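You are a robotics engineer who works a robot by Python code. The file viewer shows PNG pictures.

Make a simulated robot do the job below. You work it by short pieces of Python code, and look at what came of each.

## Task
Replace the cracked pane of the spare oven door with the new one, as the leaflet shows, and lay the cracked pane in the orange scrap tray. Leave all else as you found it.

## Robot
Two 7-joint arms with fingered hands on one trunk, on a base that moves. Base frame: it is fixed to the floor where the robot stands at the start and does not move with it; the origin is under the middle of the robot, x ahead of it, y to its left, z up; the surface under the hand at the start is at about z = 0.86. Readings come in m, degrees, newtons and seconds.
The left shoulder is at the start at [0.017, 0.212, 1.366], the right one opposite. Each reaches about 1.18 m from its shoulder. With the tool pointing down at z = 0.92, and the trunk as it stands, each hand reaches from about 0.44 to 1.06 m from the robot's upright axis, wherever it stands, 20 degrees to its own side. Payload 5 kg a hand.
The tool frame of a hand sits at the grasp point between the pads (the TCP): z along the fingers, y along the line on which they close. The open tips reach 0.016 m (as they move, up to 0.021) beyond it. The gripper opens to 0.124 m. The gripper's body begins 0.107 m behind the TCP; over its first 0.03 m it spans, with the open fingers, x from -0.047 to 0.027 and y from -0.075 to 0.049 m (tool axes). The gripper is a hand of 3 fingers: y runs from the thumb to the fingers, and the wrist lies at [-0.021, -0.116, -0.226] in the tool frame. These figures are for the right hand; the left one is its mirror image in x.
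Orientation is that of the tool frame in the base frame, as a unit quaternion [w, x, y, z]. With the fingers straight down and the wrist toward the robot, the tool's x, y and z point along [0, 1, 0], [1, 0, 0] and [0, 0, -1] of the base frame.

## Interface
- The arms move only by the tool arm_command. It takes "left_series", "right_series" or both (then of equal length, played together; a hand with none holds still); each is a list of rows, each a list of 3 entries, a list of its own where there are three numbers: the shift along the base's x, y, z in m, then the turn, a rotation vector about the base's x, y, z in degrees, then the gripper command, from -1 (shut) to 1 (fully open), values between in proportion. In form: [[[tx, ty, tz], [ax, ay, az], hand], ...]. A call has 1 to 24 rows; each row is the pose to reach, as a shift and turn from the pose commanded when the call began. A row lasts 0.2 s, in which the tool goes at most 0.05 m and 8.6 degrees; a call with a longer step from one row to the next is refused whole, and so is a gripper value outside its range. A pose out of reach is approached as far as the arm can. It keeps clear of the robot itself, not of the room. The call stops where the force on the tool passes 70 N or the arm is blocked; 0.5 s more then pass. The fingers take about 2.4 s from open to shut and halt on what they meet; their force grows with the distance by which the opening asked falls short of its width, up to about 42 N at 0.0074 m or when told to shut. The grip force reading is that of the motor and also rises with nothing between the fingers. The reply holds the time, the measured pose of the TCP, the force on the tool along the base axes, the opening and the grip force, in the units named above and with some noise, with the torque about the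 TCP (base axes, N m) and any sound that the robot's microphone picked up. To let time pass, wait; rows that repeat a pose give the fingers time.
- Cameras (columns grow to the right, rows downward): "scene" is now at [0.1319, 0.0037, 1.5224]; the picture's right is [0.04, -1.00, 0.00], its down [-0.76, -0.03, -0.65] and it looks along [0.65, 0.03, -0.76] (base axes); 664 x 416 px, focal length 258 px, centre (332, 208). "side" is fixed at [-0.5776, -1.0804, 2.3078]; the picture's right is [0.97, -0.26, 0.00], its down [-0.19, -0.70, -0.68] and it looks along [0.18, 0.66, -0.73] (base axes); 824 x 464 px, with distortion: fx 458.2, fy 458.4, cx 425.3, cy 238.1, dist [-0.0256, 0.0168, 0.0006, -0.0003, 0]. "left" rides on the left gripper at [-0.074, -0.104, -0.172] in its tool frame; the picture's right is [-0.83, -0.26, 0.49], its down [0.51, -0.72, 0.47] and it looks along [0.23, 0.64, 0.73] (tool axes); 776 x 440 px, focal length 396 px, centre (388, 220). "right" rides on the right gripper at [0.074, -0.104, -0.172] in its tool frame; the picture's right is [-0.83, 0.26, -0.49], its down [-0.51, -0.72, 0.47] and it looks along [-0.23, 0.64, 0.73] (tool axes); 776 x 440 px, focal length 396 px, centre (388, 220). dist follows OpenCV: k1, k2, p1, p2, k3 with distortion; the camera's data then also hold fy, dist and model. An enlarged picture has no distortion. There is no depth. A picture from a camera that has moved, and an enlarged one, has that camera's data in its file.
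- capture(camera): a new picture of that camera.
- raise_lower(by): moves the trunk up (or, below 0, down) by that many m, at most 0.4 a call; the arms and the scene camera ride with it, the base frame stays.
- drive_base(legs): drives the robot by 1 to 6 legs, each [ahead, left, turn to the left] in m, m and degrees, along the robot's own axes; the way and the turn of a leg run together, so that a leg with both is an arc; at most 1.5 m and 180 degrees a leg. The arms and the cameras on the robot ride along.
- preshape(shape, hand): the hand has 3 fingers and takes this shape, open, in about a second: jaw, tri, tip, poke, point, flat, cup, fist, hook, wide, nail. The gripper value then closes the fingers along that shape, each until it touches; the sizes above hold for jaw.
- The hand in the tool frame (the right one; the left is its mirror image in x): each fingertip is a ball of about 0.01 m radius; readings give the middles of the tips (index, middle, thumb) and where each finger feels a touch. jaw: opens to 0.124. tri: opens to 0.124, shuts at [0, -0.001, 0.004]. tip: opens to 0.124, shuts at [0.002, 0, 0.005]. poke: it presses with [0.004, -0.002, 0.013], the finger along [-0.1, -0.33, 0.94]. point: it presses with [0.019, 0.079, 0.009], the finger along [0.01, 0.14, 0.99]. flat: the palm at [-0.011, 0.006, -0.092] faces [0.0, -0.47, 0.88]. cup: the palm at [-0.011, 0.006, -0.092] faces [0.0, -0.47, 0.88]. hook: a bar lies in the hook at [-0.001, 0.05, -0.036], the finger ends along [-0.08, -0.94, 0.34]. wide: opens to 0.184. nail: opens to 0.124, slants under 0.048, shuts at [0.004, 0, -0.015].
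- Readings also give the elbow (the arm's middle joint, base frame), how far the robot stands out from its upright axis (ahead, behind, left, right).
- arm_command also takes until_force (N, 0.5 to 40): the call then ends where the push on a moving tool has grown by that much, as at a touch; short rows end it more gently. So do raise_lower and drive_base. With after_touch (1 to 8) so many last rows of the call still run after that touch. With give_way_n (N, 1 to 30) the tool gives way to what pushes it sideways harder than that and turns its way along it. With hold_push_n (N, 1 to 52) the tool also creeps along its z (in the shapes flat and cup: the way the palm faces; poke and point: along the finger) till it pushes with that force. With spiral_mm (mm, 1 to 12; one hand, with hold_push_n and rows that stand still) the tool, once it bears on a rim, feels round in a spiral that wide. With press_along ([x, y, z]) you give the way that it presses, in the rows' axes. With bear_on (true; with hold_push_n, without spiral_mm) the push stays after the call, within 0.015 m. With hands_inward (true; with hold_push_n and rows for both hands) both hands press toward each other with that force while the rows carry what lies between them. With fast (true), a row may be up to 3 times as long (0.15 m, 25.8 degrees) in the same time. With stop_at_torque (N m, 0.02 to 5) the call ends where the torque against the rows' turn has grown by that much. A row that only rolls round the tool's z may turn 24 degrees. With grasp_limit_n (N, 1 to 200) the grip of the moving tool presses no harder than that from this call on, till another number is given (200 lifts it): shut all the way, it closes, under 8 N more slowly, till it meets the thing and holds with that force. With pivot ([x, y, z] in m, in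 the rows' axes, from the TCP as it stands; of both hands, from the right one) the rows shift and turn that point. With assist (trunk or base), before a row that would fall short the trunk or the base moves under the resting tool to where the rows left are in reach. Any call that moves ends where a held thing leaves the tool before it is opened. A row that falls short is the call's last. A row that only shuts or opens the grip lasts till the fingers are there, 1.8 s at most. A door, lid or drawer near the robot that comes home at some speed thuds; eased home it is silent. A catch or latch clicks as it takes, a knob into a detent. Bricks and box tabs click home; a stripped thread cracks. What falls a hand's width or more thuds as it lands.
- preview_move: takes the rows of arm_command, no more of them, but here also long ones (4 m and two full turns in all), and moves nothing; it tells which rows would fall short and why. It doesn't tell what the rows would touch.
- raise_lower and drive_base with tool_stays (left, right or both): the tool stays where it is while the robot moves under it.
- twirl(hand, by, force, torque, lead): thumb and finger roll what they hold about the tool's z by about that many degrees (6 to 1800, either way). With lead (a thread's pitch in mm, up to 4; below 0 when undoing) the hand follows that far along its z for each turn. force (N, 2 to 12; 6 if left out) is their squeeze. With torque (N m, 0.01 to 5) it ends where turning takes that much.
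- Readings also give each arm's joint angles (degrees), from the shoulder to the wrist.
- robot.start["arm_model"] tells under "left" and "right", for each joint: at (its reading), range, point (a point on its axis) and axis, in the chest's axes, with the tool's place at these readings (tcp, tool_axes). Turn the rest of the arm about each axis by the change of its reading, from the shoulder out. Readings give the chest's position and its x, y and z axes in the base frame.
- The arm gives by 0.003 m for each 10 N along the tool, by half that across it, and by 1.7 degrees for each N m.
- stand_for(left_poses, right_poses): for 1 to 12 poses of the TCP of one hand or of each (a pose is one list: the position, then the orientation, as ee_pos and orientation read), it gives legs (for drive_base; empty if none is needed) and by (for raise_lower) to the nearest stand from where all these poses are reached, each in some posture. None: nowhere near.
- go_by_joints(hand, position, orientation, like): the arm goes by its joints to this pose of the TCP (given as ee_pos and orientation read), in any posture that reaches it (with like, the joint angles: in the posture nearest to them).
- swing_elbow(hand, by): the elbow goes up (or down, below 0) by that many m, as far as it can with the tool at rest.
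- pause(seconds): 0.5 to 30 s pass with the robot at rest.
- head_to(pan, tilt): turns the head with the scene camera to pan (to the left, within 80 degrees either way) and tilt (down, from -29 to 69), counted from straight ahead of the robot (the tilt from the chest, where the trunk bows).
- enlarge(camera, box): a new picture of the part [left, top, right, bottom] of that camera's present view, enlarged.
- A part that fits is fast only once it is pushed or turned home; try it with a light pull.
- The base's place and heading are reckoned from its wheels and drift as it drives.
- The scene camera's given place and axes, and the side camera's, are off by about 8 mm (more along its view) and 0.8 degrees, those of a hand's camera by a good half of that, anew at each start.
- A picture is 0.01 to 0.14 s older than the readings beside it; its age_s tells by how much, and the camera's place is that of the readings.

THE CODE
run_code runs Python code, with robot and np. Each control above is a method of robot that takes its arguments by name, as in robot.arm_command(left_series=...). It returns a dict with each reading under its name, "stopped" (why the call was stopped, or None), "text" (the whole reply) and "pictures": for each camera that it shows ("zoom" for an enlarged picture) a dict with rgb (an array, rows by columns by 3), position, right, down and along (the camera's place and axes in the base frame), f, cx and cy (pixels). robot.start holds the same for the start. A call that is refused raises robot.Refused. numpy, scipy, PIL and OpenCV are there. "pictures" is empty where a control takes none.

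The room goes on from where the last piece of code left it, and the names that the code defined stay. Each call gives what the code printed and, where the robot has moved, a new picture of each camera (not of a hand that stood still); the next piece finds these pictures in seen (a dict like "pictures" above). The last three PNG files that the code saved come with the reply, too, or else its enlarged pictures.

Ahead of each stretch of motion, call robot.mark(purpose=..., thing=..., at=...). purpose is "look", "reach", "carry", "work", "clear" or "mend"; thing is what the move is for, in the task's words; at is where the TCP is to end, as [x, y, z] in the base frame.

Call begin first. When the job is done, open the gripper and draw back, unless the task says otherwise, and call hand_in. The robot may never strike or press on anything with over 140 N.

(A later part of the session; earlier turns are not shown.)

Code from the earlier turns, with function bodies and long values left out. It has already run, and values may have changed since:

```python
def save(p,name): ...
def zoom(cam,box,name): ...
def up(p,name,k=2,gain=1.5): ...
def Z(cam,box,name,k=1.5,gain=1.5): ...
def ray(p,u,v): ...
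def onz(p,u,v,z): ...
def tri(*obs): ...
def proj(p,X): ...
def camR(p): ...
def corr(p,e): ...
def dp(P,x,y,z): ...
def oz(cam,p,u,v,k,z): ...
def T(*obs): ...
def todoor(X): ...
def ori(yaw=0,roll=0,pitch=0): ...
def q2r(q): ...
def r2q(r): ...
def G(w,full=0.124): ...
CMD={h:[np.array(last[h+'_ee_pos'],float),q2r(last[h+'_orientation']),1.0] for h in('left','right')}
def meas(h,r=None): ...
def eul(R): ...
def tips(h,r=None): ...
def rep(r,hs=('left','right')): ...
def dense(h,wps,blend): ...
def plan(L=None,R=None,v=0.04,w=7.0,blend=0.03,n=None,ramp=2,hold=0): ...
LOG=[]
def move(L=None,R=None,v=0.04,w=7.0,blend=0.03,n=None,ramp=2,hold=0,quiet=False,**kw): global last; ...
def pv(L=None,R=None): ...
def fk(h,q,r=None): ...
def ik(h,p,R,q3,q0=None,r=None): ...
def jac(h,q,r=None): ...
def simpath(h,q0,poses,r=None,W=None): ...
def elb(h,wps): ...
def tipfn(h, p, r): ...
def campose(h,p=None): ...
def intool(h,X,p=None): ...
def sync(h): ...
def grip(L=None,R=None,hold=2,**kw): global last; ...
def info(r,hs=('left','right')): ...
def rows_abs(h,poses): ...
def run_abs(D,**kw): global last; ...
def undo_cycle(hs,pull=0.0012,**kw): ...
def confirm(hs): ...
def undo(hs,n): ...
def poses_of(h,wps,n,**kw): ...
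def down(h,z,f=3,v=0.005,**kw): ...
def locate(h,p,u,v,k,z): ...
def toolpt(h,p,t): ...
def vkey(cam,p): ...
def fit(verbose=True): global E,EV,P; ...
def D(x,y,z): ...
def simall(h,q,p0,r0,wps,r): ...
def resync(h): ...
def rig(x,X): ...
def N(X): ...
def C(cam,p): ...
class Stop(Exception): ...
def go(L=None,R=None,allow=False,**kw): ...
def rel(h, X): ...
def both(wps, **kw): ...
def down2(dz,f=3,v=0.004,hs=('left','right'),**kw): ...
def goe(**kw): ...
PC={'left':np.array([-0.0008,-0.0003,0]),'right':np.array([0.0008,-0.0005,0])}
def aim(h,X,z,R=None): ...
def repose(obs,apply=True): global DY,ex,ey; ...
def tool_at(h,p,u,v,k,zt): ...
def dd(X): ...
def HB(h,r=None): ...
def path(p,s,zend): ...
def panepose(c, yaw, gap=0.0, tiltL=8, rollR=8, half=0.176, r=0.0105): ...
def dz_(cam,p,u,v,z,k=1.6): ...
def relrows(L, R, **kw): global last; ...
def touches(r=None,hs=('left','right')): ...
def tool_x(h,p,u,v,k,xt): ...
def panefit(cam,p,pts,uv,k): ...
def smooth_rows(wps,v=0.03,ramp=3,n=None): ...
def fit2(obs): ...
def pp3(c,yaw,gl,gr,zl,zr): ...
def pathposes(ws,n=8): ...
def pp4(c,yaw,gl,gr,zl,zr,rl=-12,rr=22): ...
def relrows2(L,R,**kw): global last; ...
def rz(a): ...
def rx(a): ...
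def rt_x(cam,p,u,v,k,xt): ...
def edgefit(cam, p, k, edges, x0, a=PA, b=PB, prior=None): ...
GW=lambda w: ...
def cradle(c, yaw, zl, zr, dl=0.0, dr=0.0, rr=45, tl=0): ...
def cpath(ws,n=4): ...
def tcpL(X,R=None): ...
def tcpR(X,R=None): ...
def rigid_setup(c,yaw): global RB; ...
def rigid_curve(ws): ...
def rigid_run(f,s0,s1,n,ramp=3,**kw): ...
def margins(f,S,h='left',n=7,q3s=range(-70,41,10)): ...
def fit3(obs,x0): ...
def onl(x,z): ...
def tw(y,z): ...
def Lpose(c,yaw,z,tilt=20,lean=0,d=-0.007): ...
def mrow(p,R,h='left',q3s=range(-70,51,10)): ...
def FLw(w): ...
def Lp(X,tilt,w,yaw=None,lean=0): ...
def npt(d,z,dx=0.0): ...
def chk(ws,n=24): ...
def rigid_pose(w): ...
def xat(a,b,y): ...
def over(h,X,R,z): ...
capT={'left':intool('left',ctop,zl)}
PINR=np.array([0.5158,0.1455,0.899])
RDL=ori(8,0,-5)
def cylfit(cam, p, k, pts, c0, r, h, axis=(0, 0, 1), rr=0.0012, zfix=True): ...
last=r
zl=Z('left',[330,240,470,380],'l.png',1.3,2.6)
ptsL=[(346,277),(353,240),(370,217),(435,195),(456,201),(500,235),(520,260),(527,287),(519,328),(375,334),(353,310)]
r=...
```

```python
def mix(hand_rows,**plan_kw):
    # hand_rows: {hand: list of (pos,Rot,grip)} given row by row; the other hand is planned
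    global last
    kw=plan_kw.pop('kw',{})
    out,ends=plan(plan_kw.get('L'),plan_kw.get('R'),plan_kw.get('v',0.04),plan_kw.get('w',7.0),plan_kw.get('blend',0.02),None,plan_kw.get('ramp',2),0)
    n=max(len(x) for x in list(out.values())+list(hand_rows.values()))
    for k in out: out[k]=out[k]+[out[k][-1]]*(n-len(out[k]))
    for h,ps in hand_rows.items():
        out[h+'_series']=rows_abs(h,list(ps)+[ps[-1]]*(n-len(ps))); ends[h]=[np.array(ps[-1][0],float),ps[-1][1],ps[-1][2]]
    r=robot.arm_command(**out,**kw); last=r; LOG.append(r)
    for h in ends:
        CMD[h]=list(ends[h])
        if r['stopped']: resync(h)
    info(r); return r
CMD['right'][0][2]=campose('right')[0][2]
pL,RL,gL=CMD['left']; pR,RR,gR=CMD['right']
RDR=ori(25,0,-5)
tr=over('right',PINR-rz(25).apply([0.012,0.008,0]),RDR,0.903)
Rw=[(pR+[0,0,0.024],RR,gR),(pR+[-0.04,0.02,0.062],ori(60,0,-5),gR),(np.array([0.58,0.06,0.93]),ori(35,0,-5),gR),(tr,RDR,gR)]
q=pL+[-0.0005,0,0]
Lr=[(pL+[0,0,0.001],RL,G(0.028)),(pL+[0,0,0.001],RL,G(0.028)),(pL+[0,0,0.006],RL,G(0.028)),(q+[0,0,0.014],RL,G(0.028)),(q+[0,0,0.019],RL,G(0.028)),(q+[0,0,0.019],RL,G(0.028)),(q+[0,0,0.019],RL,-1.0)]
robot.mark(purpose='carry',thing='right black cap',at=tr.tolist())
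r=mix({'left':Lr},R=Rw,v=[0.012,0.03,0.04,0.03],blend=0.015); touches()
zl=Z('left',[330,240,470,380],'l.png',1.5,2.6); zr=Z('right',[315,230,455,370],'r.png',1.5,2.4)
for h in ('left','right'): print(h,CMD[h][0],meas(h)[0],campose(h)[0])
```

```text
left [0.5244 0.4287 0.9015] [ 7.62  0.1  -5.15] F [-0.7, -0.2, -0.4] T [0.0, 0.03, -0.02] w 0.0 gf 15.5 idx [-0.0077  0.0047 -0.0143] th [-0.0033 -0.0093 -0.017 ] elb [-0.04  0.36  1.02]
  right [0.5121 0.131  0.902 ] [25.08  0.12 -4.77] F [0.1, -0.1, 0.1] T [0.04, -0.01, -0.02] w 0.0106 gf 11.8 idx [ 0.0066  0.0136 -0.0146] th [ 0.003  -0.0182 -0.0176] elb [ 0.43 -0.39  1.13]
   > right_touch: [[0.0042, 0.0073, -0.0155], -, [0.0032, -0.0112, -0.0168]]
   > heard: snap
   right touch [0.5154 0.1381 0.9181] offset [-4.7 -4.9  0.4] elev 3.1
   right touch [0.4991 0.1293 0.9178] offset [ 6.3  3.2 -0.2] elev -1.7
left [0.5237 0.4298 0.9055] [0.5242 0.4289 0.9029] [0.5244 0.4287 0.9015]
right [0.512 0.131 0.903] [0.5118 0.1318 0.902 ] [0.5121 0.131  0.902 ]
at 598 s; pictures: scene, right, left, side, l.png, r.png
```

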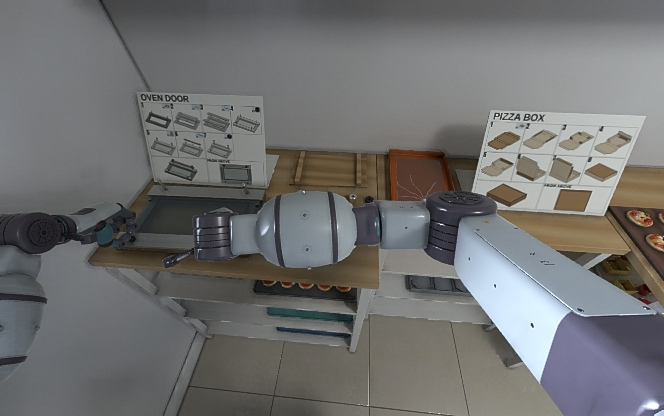

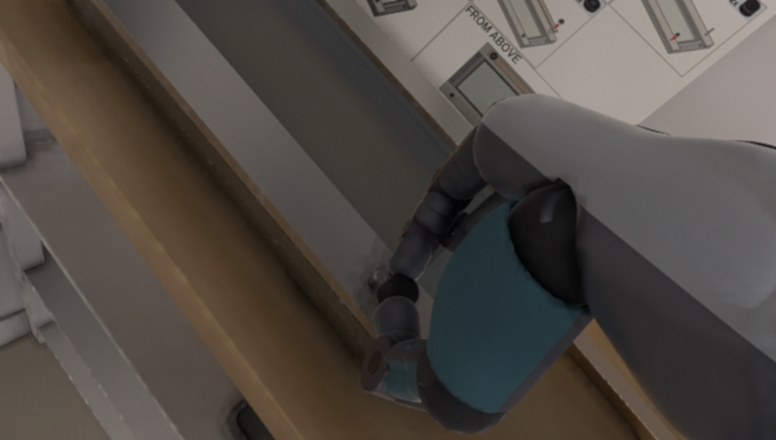

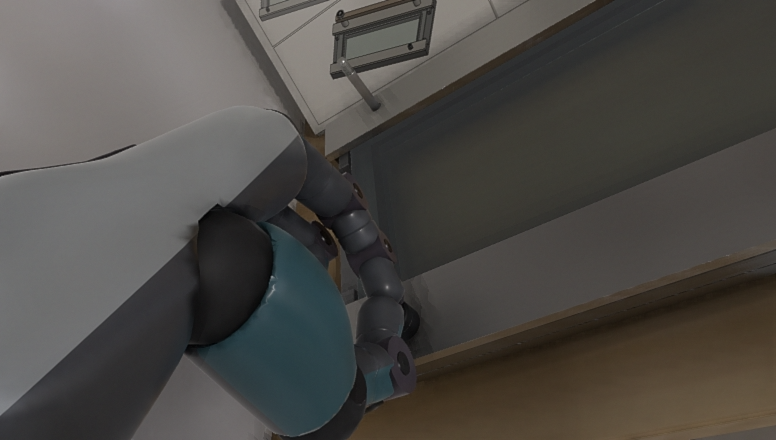

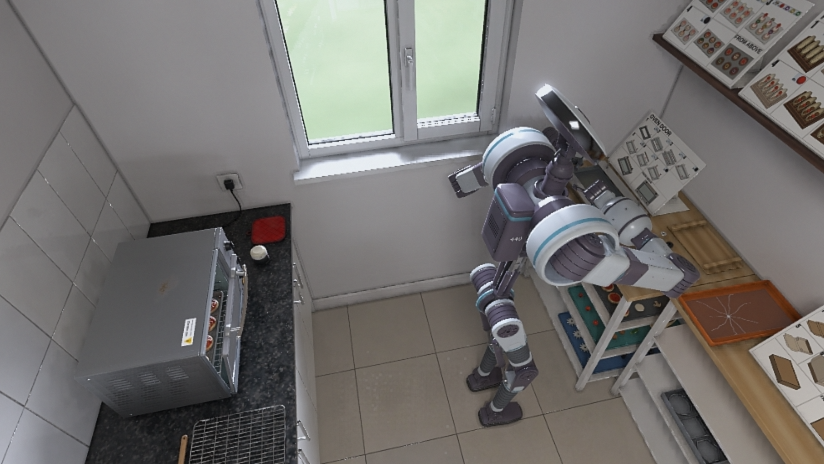

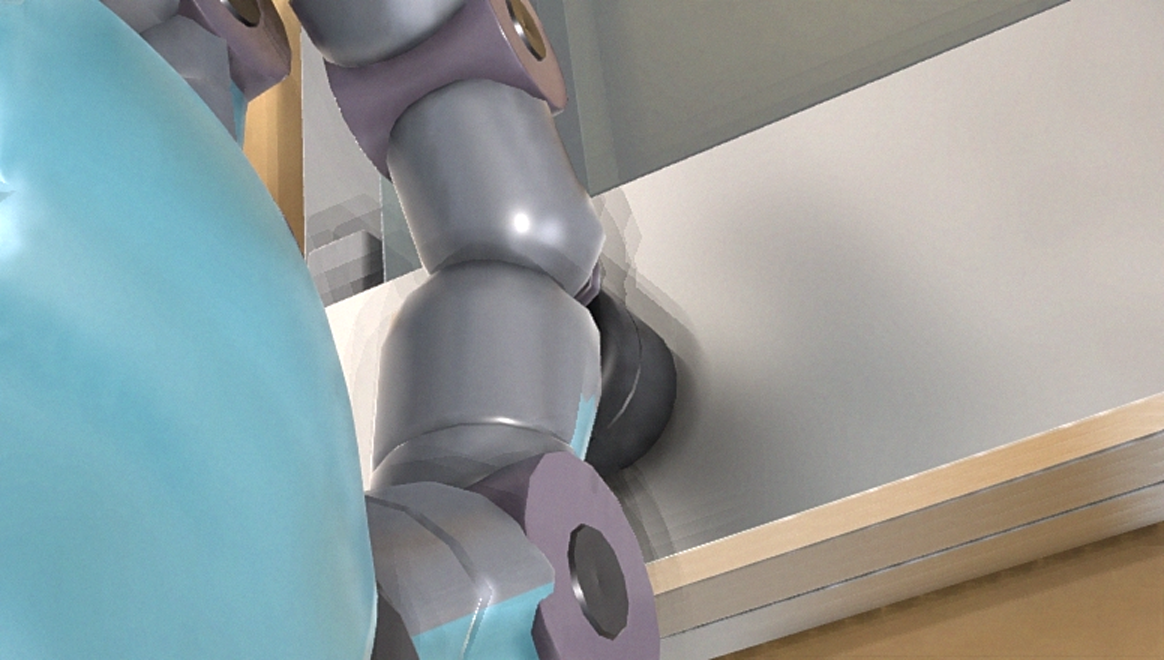

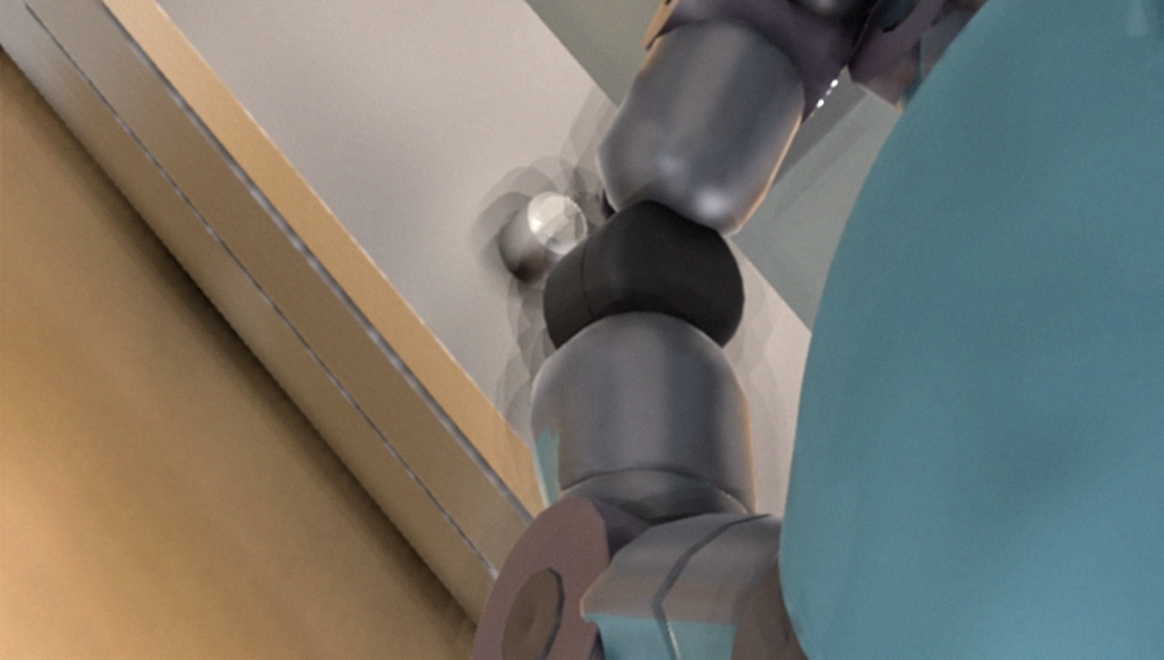

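```python
pr,Rr_=campose('right',zr); c0=pr+Rr_.apply(capT['right'])
ptsR=[(543,300),(549,272),(572,250),(622,209),(648,199),(727,240),(740,268),(744,297),(737,326),(724,346),(557,348)]
cRn,res=cylfit('right',zr,1.5,ptsR,c0,0.009,0.013); pinR=oz('right',zr,558,219,1.5,0.899); print(c0,cRn,res,pinR,'to pin',(pinR-cRn).round(4))
resync('left'); CMD['left'][1]=RDL
robot.mark(purpose='work',thing='left black cap',at=(CMD['left'][0]-[0,0,0.004]).tolist())
pL=CMD['left'][0].copy()
r=robot.arm_command(left_series=[[[0,0,-0.0015*i],[0,0,0],-1.0] for i in range(1,9)]+[[[0,0,-0.006],[0,0,0],-1.0],[[0,0,0.002],[0,0,0],-1.0]],until_force=15,after_touch=2); last=r; LOG.append(r); resync('left'); CMD['left'][1]=RDL
info(r,('left',)); touches(hs=('left',))
```

```text
[0.5074 0.1324 0.92  ] [0.5065 0.133  0.92  ] [ 1.4  0.2  1.9  2.7  1.2 -0.2  1.2  2.4  3.4  2.2  3.3] [0.517  0.1451 0.899 ] to pin [ 0.0105  0.0121 -0.021 ]
  left [0.5252 0.4315 0.907 ] [ 7.46  0.14 -5.3 ] F [-0.5, 0.2, -0.3] T [-0.03, 0.0, 0.0] w 0.0 gf 15.1 idx [-0.0066  0.0052 -0.0152] th [-0.0024 -0.0087 -0.0182] elb [-0.04  0.36  1.02]
   > right_touch: [[0.0049, 0.0065, -0.0152], -, [0.0031, -0.0106, -0.0161]]
   > a touch in row 9; it went on from row 10
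at 601 s; pictures: scene, left, side
```

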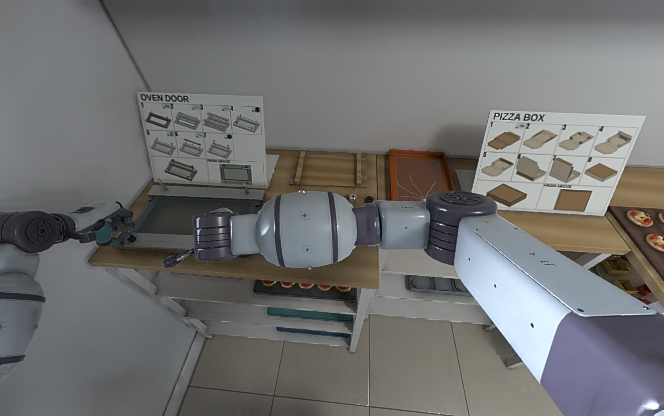

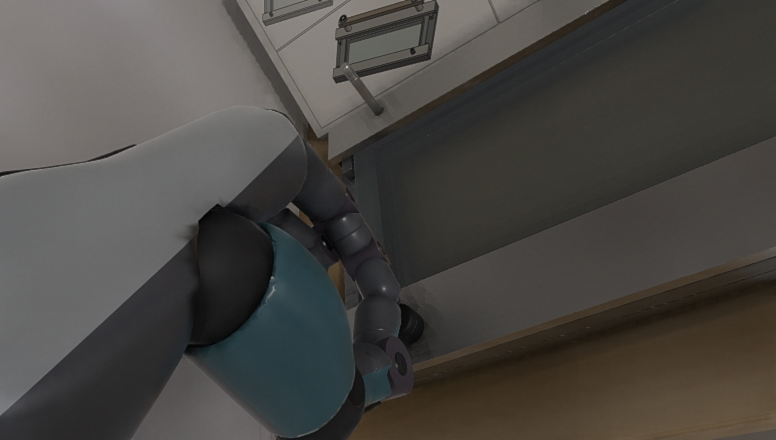

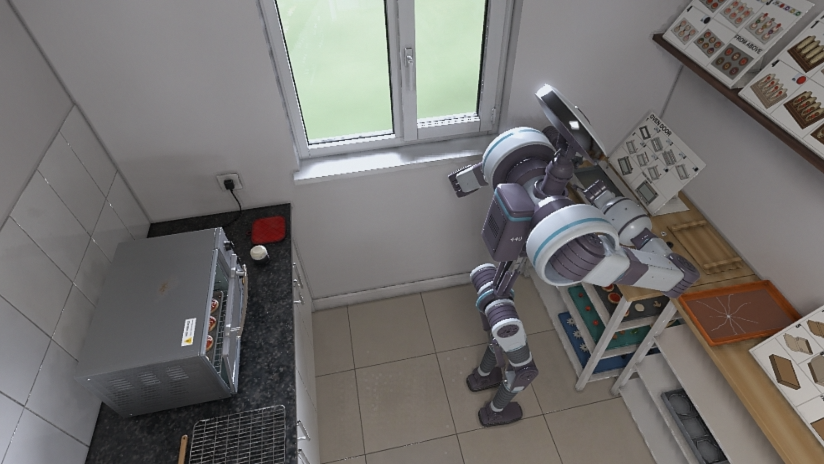

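```python
pR,RR,gR=CMD['right']; dr=np.array([0.0104,0.0121,0])
robot.mark(purpose='work',thing='right black cap',at=(pR+dr+[0,0,-0.017]).tolist())
r=go(R=[(pR+dr*0.9+[0,0,-0.002],RR,gR),(pR+dr+[0,0,-0.005],RR,gR)],v=0.007,ramp=1,blend=0.003,grasp_limit_n=15)
zr=Z('right',[315,230,455,370],'r.png',1.3,2.4)
pr,Rr_=campose('right',zr); print(pr)
r=down2(0.017,f=8,v=0.0015,hs=('right',)); touches(hs=('right',))
zr2=Z('right',[315,230,455,370],'r2.png',1.3,2.4)
```

```text
right [0.5204 0.1431 0.8949] [25.13  0.15 -4.76] F [0.7, 1.3, -1.0] T [0.0, -0.01, -0.01] w 0.0109 gf 14.6 idx [ 0.0066  0.0136 -0.0146] th [ 0.003  -0.0182 -0.0176] elb [ 0.42 -0.38  1.13]
   > right_touch: [[0.0064, 0.0066, -0.0146], -, [0.0041, -0.0113, -0.0156]]
[0.5204 0.1431 0.8949]
down: stopped in row 11 (right hand): the force on the tool changed by as much as
  right [0.5217 0.1424 0.8873] [25.05  0.11 -4.79] F [-1.3, 0.0, 0.9] T [0.01, 0.02, 0.01] w 0.0108 gf 14.5 idx [ 0.0066  0.0136 -0.0146] th [ 0.003  -0.0182 -0.0176] elb [ 0.43 -0.38  1.12]
   > right_touch: [[0.0053, 0.0071, -0.0149], -, [0.004, -0.0107, -0.0137]]
   right touch [0.5244 0.1506 0.9039] offset [-5.3 -3.9 -0.3] elev -2.2
   right touch [0.509  0.142  0.9012] offset [ 6.6  4.2 -3.3] elev -22.5
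at 604 s; pictures: scene, right, side, r.png, r2.png
```

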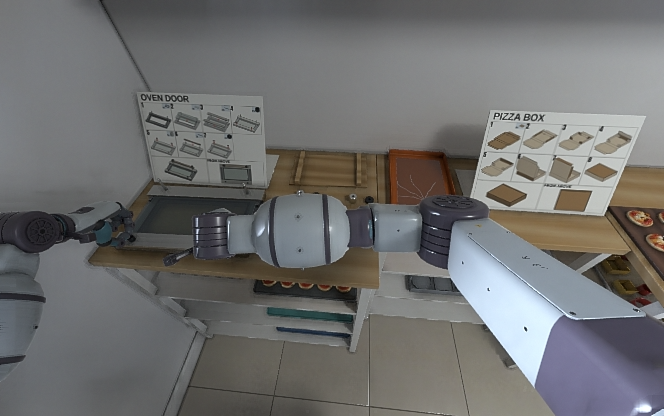

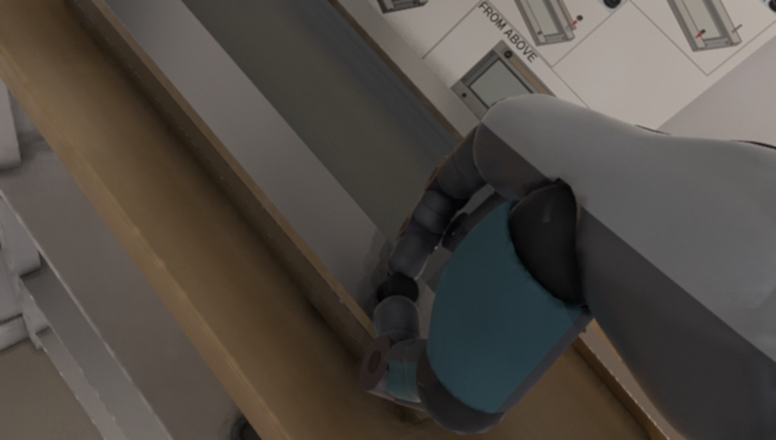

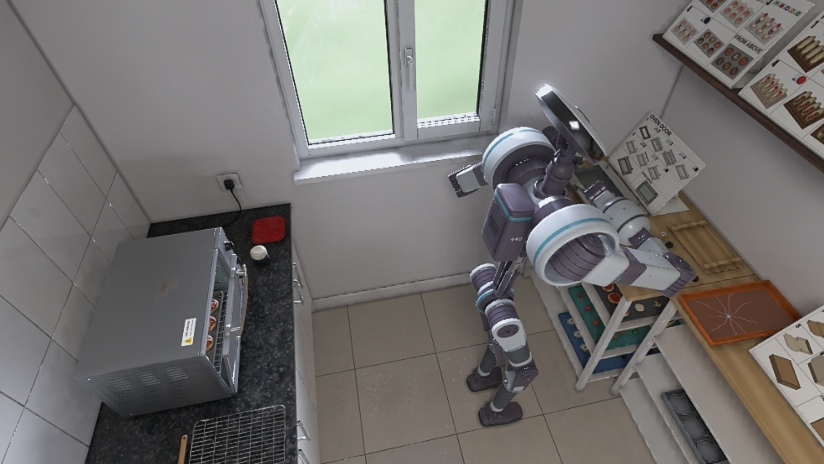

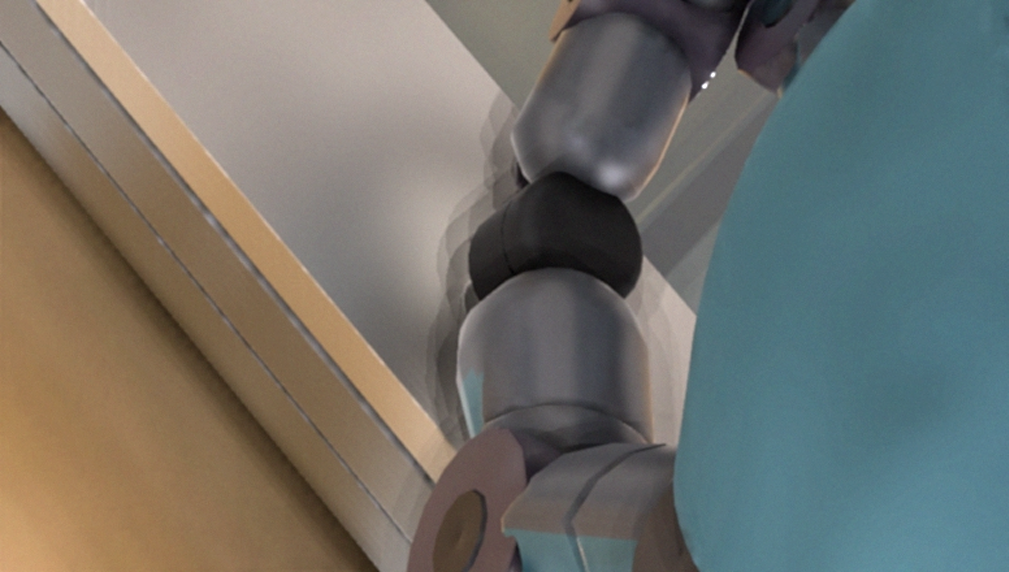

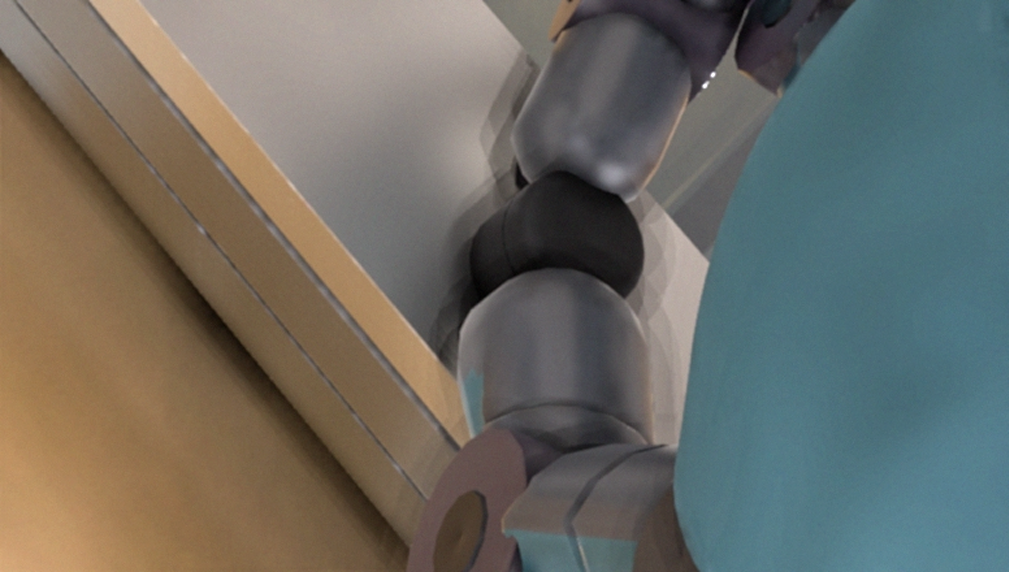

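```python
pR,RR,gR=CMD['right']
q=pR+[-0.0003,0,0]
Rr=[(pR,RR,G(0.028)),(pR,RR,G(0.028)),(pR+[0,0,0.005],RR,G(0.028)),(q+[0,0,0.012],RR,G(0.028)),(q+[0,0,0.016],RR,G(0.028)),(q+[0,0,0.016],RR,G(0.028)),(q+[0,0,0.016],RR,-1.0),(q+[0,0,0.016],RR,-1.0)]
r=run_abs({'right':Rr}); info(r,('right',)); touches(hs=('right',))
if 'touch' not in r['text'].replace('left_touch','') and abs(r['right_grip_width'])<0.003:
    r=robot.arm_command(right_series=[[[0,0,-0.0015*i],[0,0,0],-1.0] for i in range(1,10)]+[[[0,0,-0.0075],[0,0,0],-1.0],[[0,0,0.001],[0,0,0],-1.0]],until_force=15,after_touch=2); last=r; LOG.append(r); resync('right'); CMD['right'][1]=RDR
    info(r,('right',))
zr=Z('right',[315,230,455,370],'r.png',1.3,2.4)
```

```text
right [0.5209 0.1423 0.9011] [25.27  0.2  -4.68] F [0.07, 0.07, 0.21] T [-0.03, 0.01, 0.03] w 0.0 gf 14.9 idx [ 0.0069  0.0053 -0.0148] th [ 0.003  -0.0097 -0.017 ] elb [ 0.43 -0.37  1.13]
   > heard: snap
  right [0.5213 0.1429 0.9146] [25.11  0.12 -4.82] F [0.2, -0.3, -0.1] T [0.02, 0.0, 0.02] w 0.0 gf 14.9 idx [ 0.0079  0.0056 -0.0154] th [ 0.003  -0.0097 -0.017 ] elb [ 0.43 -0.38  1.13]
   > a touch in row 9; it went on from row 10
at 611 s; pictures: scene, right, side, r.png
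```

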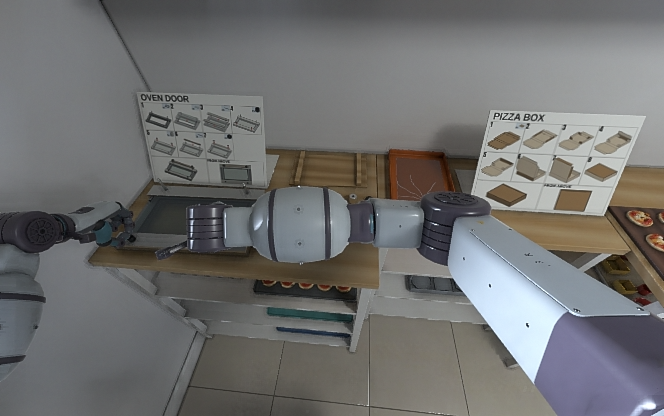

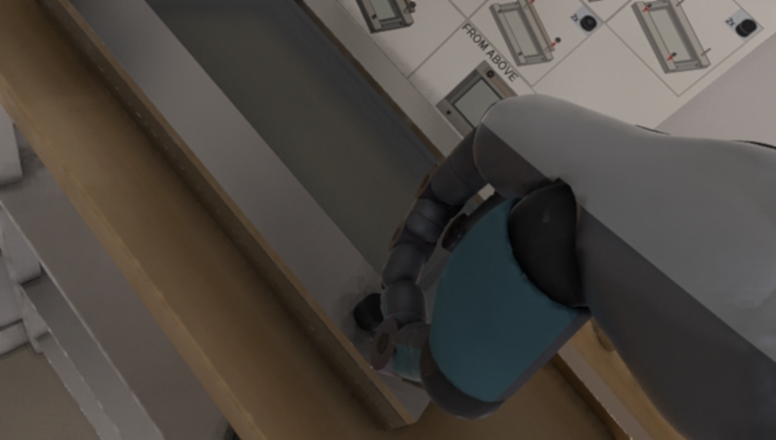

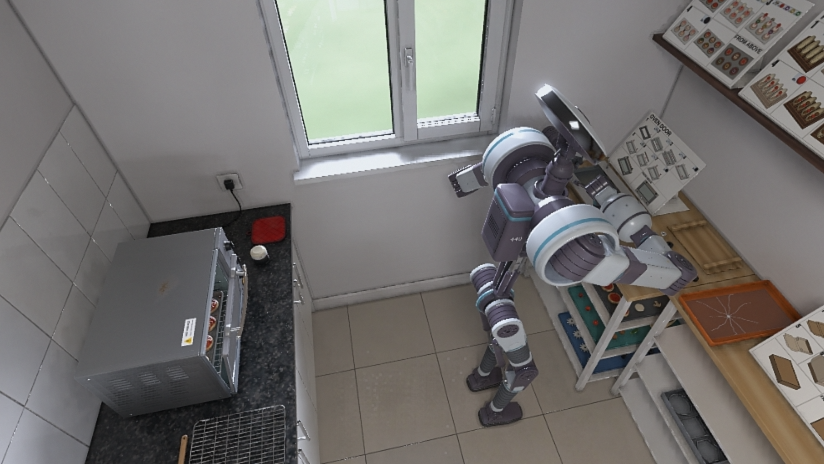

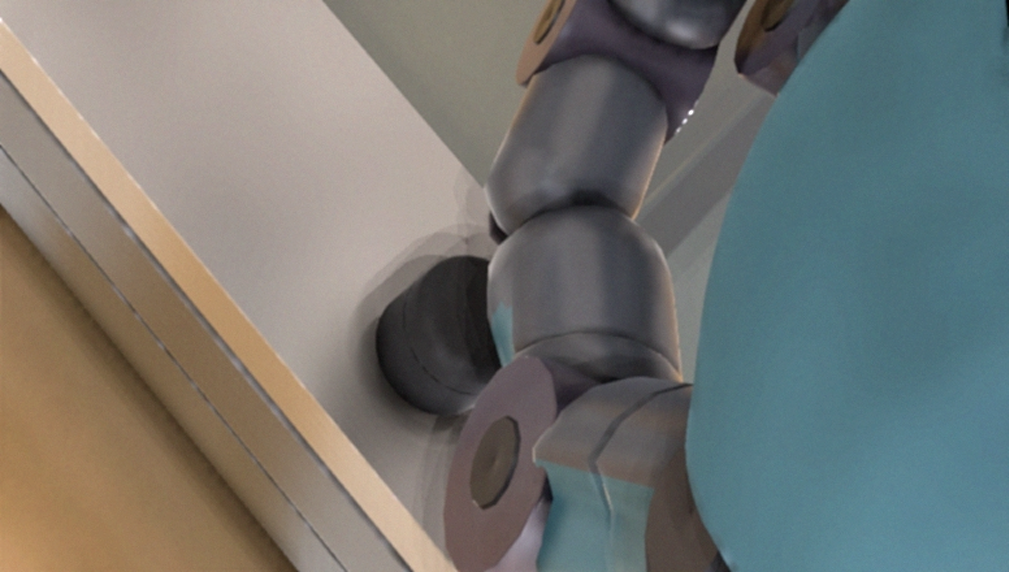

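```python
RSL=ori(-15,0,0); RSR=ori(15,0,0)
def overt(h,X,R,z): return np.r_[(np.array(X)-R.apply(PC[h]))[:2],z]
spL=np.array([0.7363,-0.034,0.885]); spR=np.array([0.7255,-0.211,0.885])
tl=overt('left',spL,RSL,0.94); tr=overt('right',spR,RSR,0.94)
pL,RL,gL=CMD['left']; pR,RR,gR=CMD['right']
Lw=[(pL+[0.005,-0.012,0.025],RL,gL),(np.array([0.625,0.15,0.955]),ori(-6,0,-2),gL),(tl+[-0.01,0,0],RSL,gL)]
Rw=[(pR+[0.005,-0.012,0.022],RR,gR),(np.array([0.62,-0.09,0.955]),ori(19,0,-2),gR),(tr+[-0.01,0,0],RSR,gR)]
robot.mark(purpose='reach',thing='spacers',at=[tl[0],tl[1],0.88])
r=goe(L=Lw,R=Rw,v=[0.025,0.042,0.04],blend=0.02)
for h in ('left','right'):
    r=robot.preshape(shape='tip',hand=h); last=r; CMD[h][2]=1.0
info(r)
zl=Z('left',[330,260,530,440],'l.png',1.5,2.0); zr=Z('right',[260,240,460,420],'r.png',1.5,1.8)
zs=Z('scene',[105,175,275,265],'s.png',1.8,1.6)
for h in ('left','right'): print(h,CMD[h][0],meas(h)[0],campose(h)[0])
```

```text
left [ 0.7283 -0.034   0.9387] [-15.6   -0.11  -0.07] F [-0.2, 0.3, -0.1] T [0.0, 0.02, -0.03] w 0.0 gf 14.8 idx [-0.0066  0.0052 -0.0152] th [-0.0024 -0.0087 -0.0182] elb [0.25 0.19 0.99]
  right [ 0.7168 -0.2126  0.9404] [15.04  0.39  0.12] F [0.4, -0.4, 1.4] T [-0.02, 0.0, 0.01] w 0.0 gf 15.3 idx [ 0.0079  0.0056 -0.0154] th [ 0.003  -0.0097 -0.017 ] elb [ 0.39 -0.64  1.2 ]
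  left [ 0.7277 -0.0334  0.939 ] [-15.41   0.14  -0.12] F [-0.3, 0.4, 0.9] T [0.02, 0.03, 0.0] w 0.1173 gf 0.1 idx [-0.0006  0.0714  0.0034] th [-0.0003 -0.0725  0.0014] elb [0.25 0.19 0.99]
  right [ 0.7168 -0.2126  0.9402] [15.04  0.39  0.12] F [0.0, -0.4, 0.0] T [0.03, -0.01, -0.01] w 0.1112 gf 0.1 idx [0.0002 0.0692 0.0038] th [ 0.     -0.0696  0.0034] elb [ 0.39 -0.64  1.2 ]
left [ 0.7273 -0.0322  0.94  ] [ 0.7262 -0.0327  0.9391] [ 0.7277 -0.0334  0.9389]
right [ 0.7168 -0.2127  0.94  ] [ 0.7161 -0.212   0.9397] [ 0.7168 -0.2126  0.9402]
at 622 s; pictures: scene, right, left, side, l.png, r.png, s.png
```

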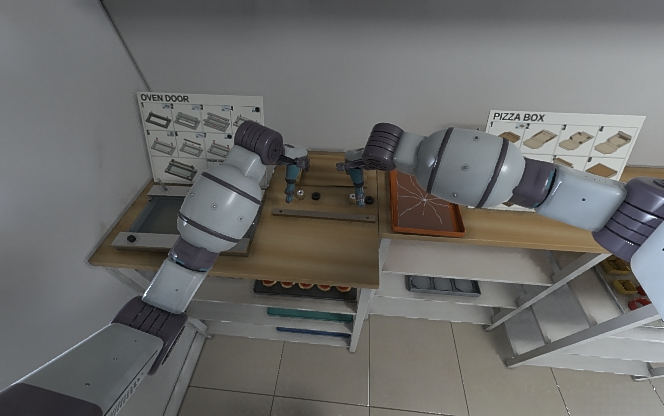

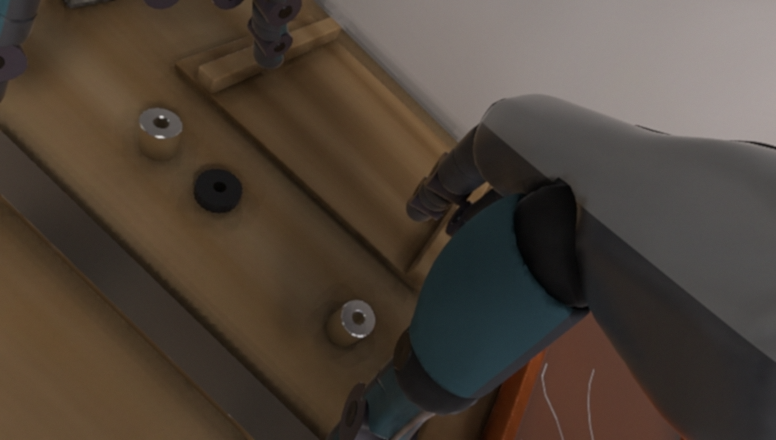

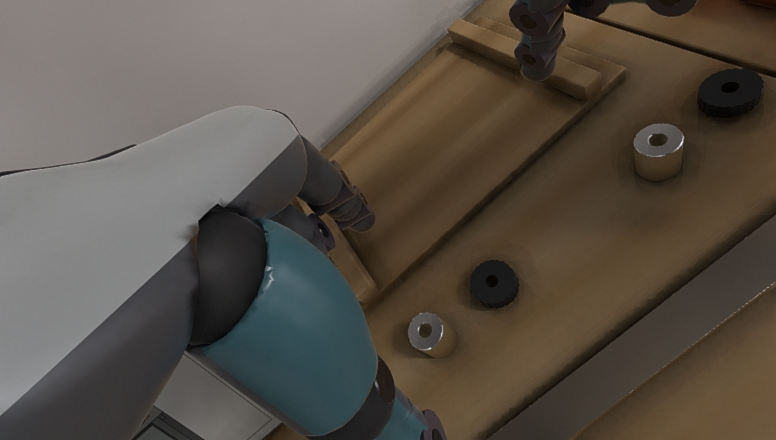

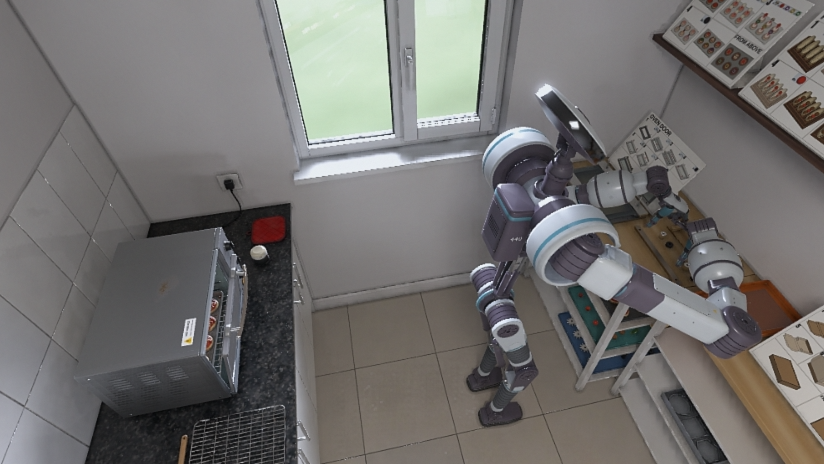

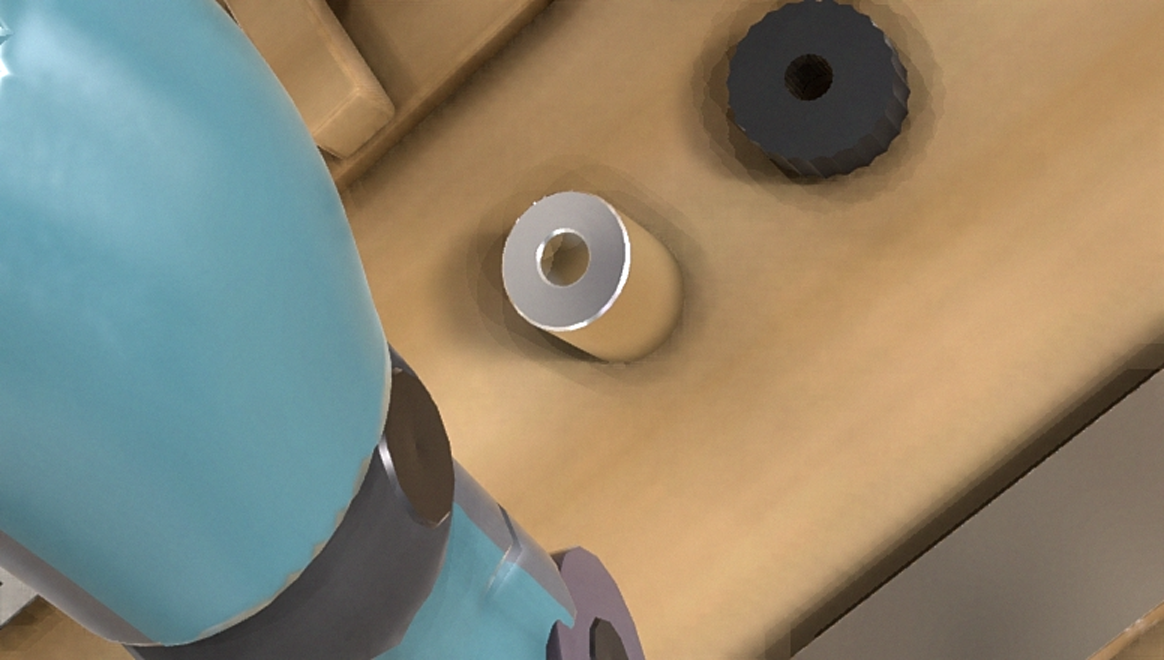

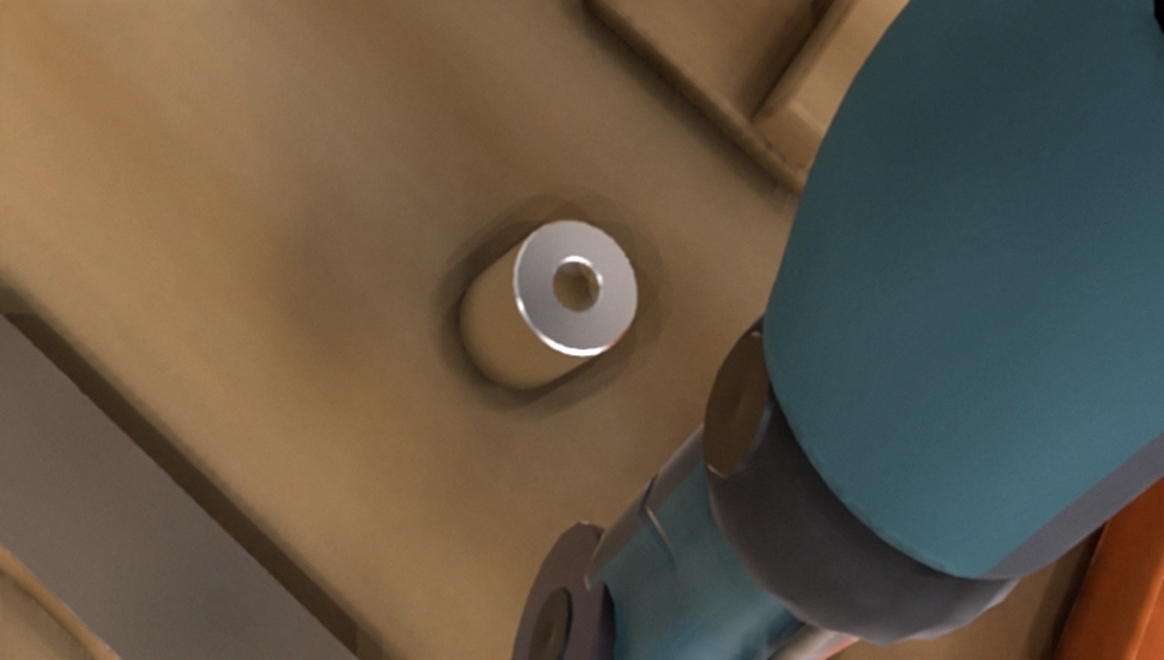

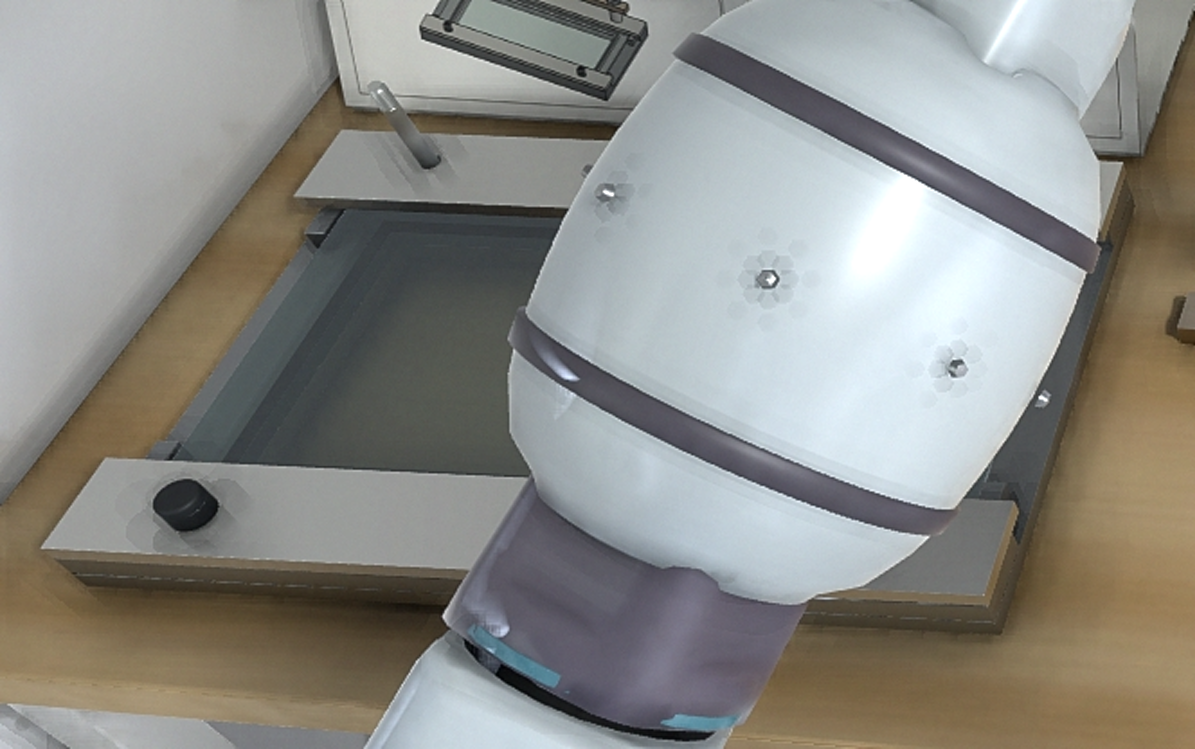

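```python
spL=oz('left',zl,564,257,1.5,0.885); spR=oz('right',zr,577,283,1.5,0.885); print(spL,spR)
tl=overt('left',rel('left',spL),RSL,0.8795); tr=overt('right',rel('right',spR),RSR,0.8795)
def ramp_rows(h,p1,R1,w0,w1,zs_frac,wfrac):
    p0=CMD[h][0]; return [(np.r_[p0[:2]+(p1[:2]-p0[:2])*min(1,f*2.2),p0[2]+(p1[2]-p0[2])*f],R1,G(w0+(w1-w0)*g)) for f,g in zip(zs_frac,wfrac)]
zf=[0.04,0.11,0.2,0.31,0.43,0.56,0.69,0.81,0.91,0.97,1.0]; wf=[1/7,2/7,3/7,4/7,5/7,6/7,1,1,1,1,1]
r=run_abs({'left':ramp_rows('left',tl,RSL,0.117,0.044,zf,wf),'right':ramp_rows('right',tr,RSR,0.117,0.044,zf,wf)},grasp_limit_n=10); info(r); touches()
zl=Z('left',[330,220,470,360],'l.png',1.3,2.0); zr=Z('right',[320,210,460,350],'r.png',1.3,1.8)
for h in ('left','right'): print(h,CMD[h][0],meas(h)[0],campose(h)[0])
```

```text
[ 0.7363 -0.0345  0.885 ] [ 0.7256 -0.2126  0.885 ]
  left [ 0.7368 -0.0318  0.8773] [-15.41   0.14  -0.11] F [-0.1, -0.2, -0.2] T [0.0, -0.02, -0.01] w 0.0438 gf 0.1 idx [-0.0009  0.0314  0.0048] th [ 0.0004 -0.0325  0.0034] elb [0.24 0.19 0.98]
  right [ 0.7271 -0.2136  0.8785] [15.18  0.44  0.37] F [-0.7, -0.2, -0.1] T [0.03, -0.01, 0.06] w 0.0427 gf 0.1 idx [0.0011 0.031  0.0046] th [ 0.0002 -0.0333  0.004 ] elb [ 0.38 -0.63  1.18]
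left [ 0.7369 -0.0315  0.8795] [ 0.7358 -0.032   0.8783] [ 0.7368 -0.0318  0.8773]
right [ 0.7269 -0.2144  0.8795] [ 0.7271 -0.2133  0.8795] [ 0.7271 -0.2136  0.8785]
at 627 s; pictures: scene, right, left, side, l.png, r.png
```

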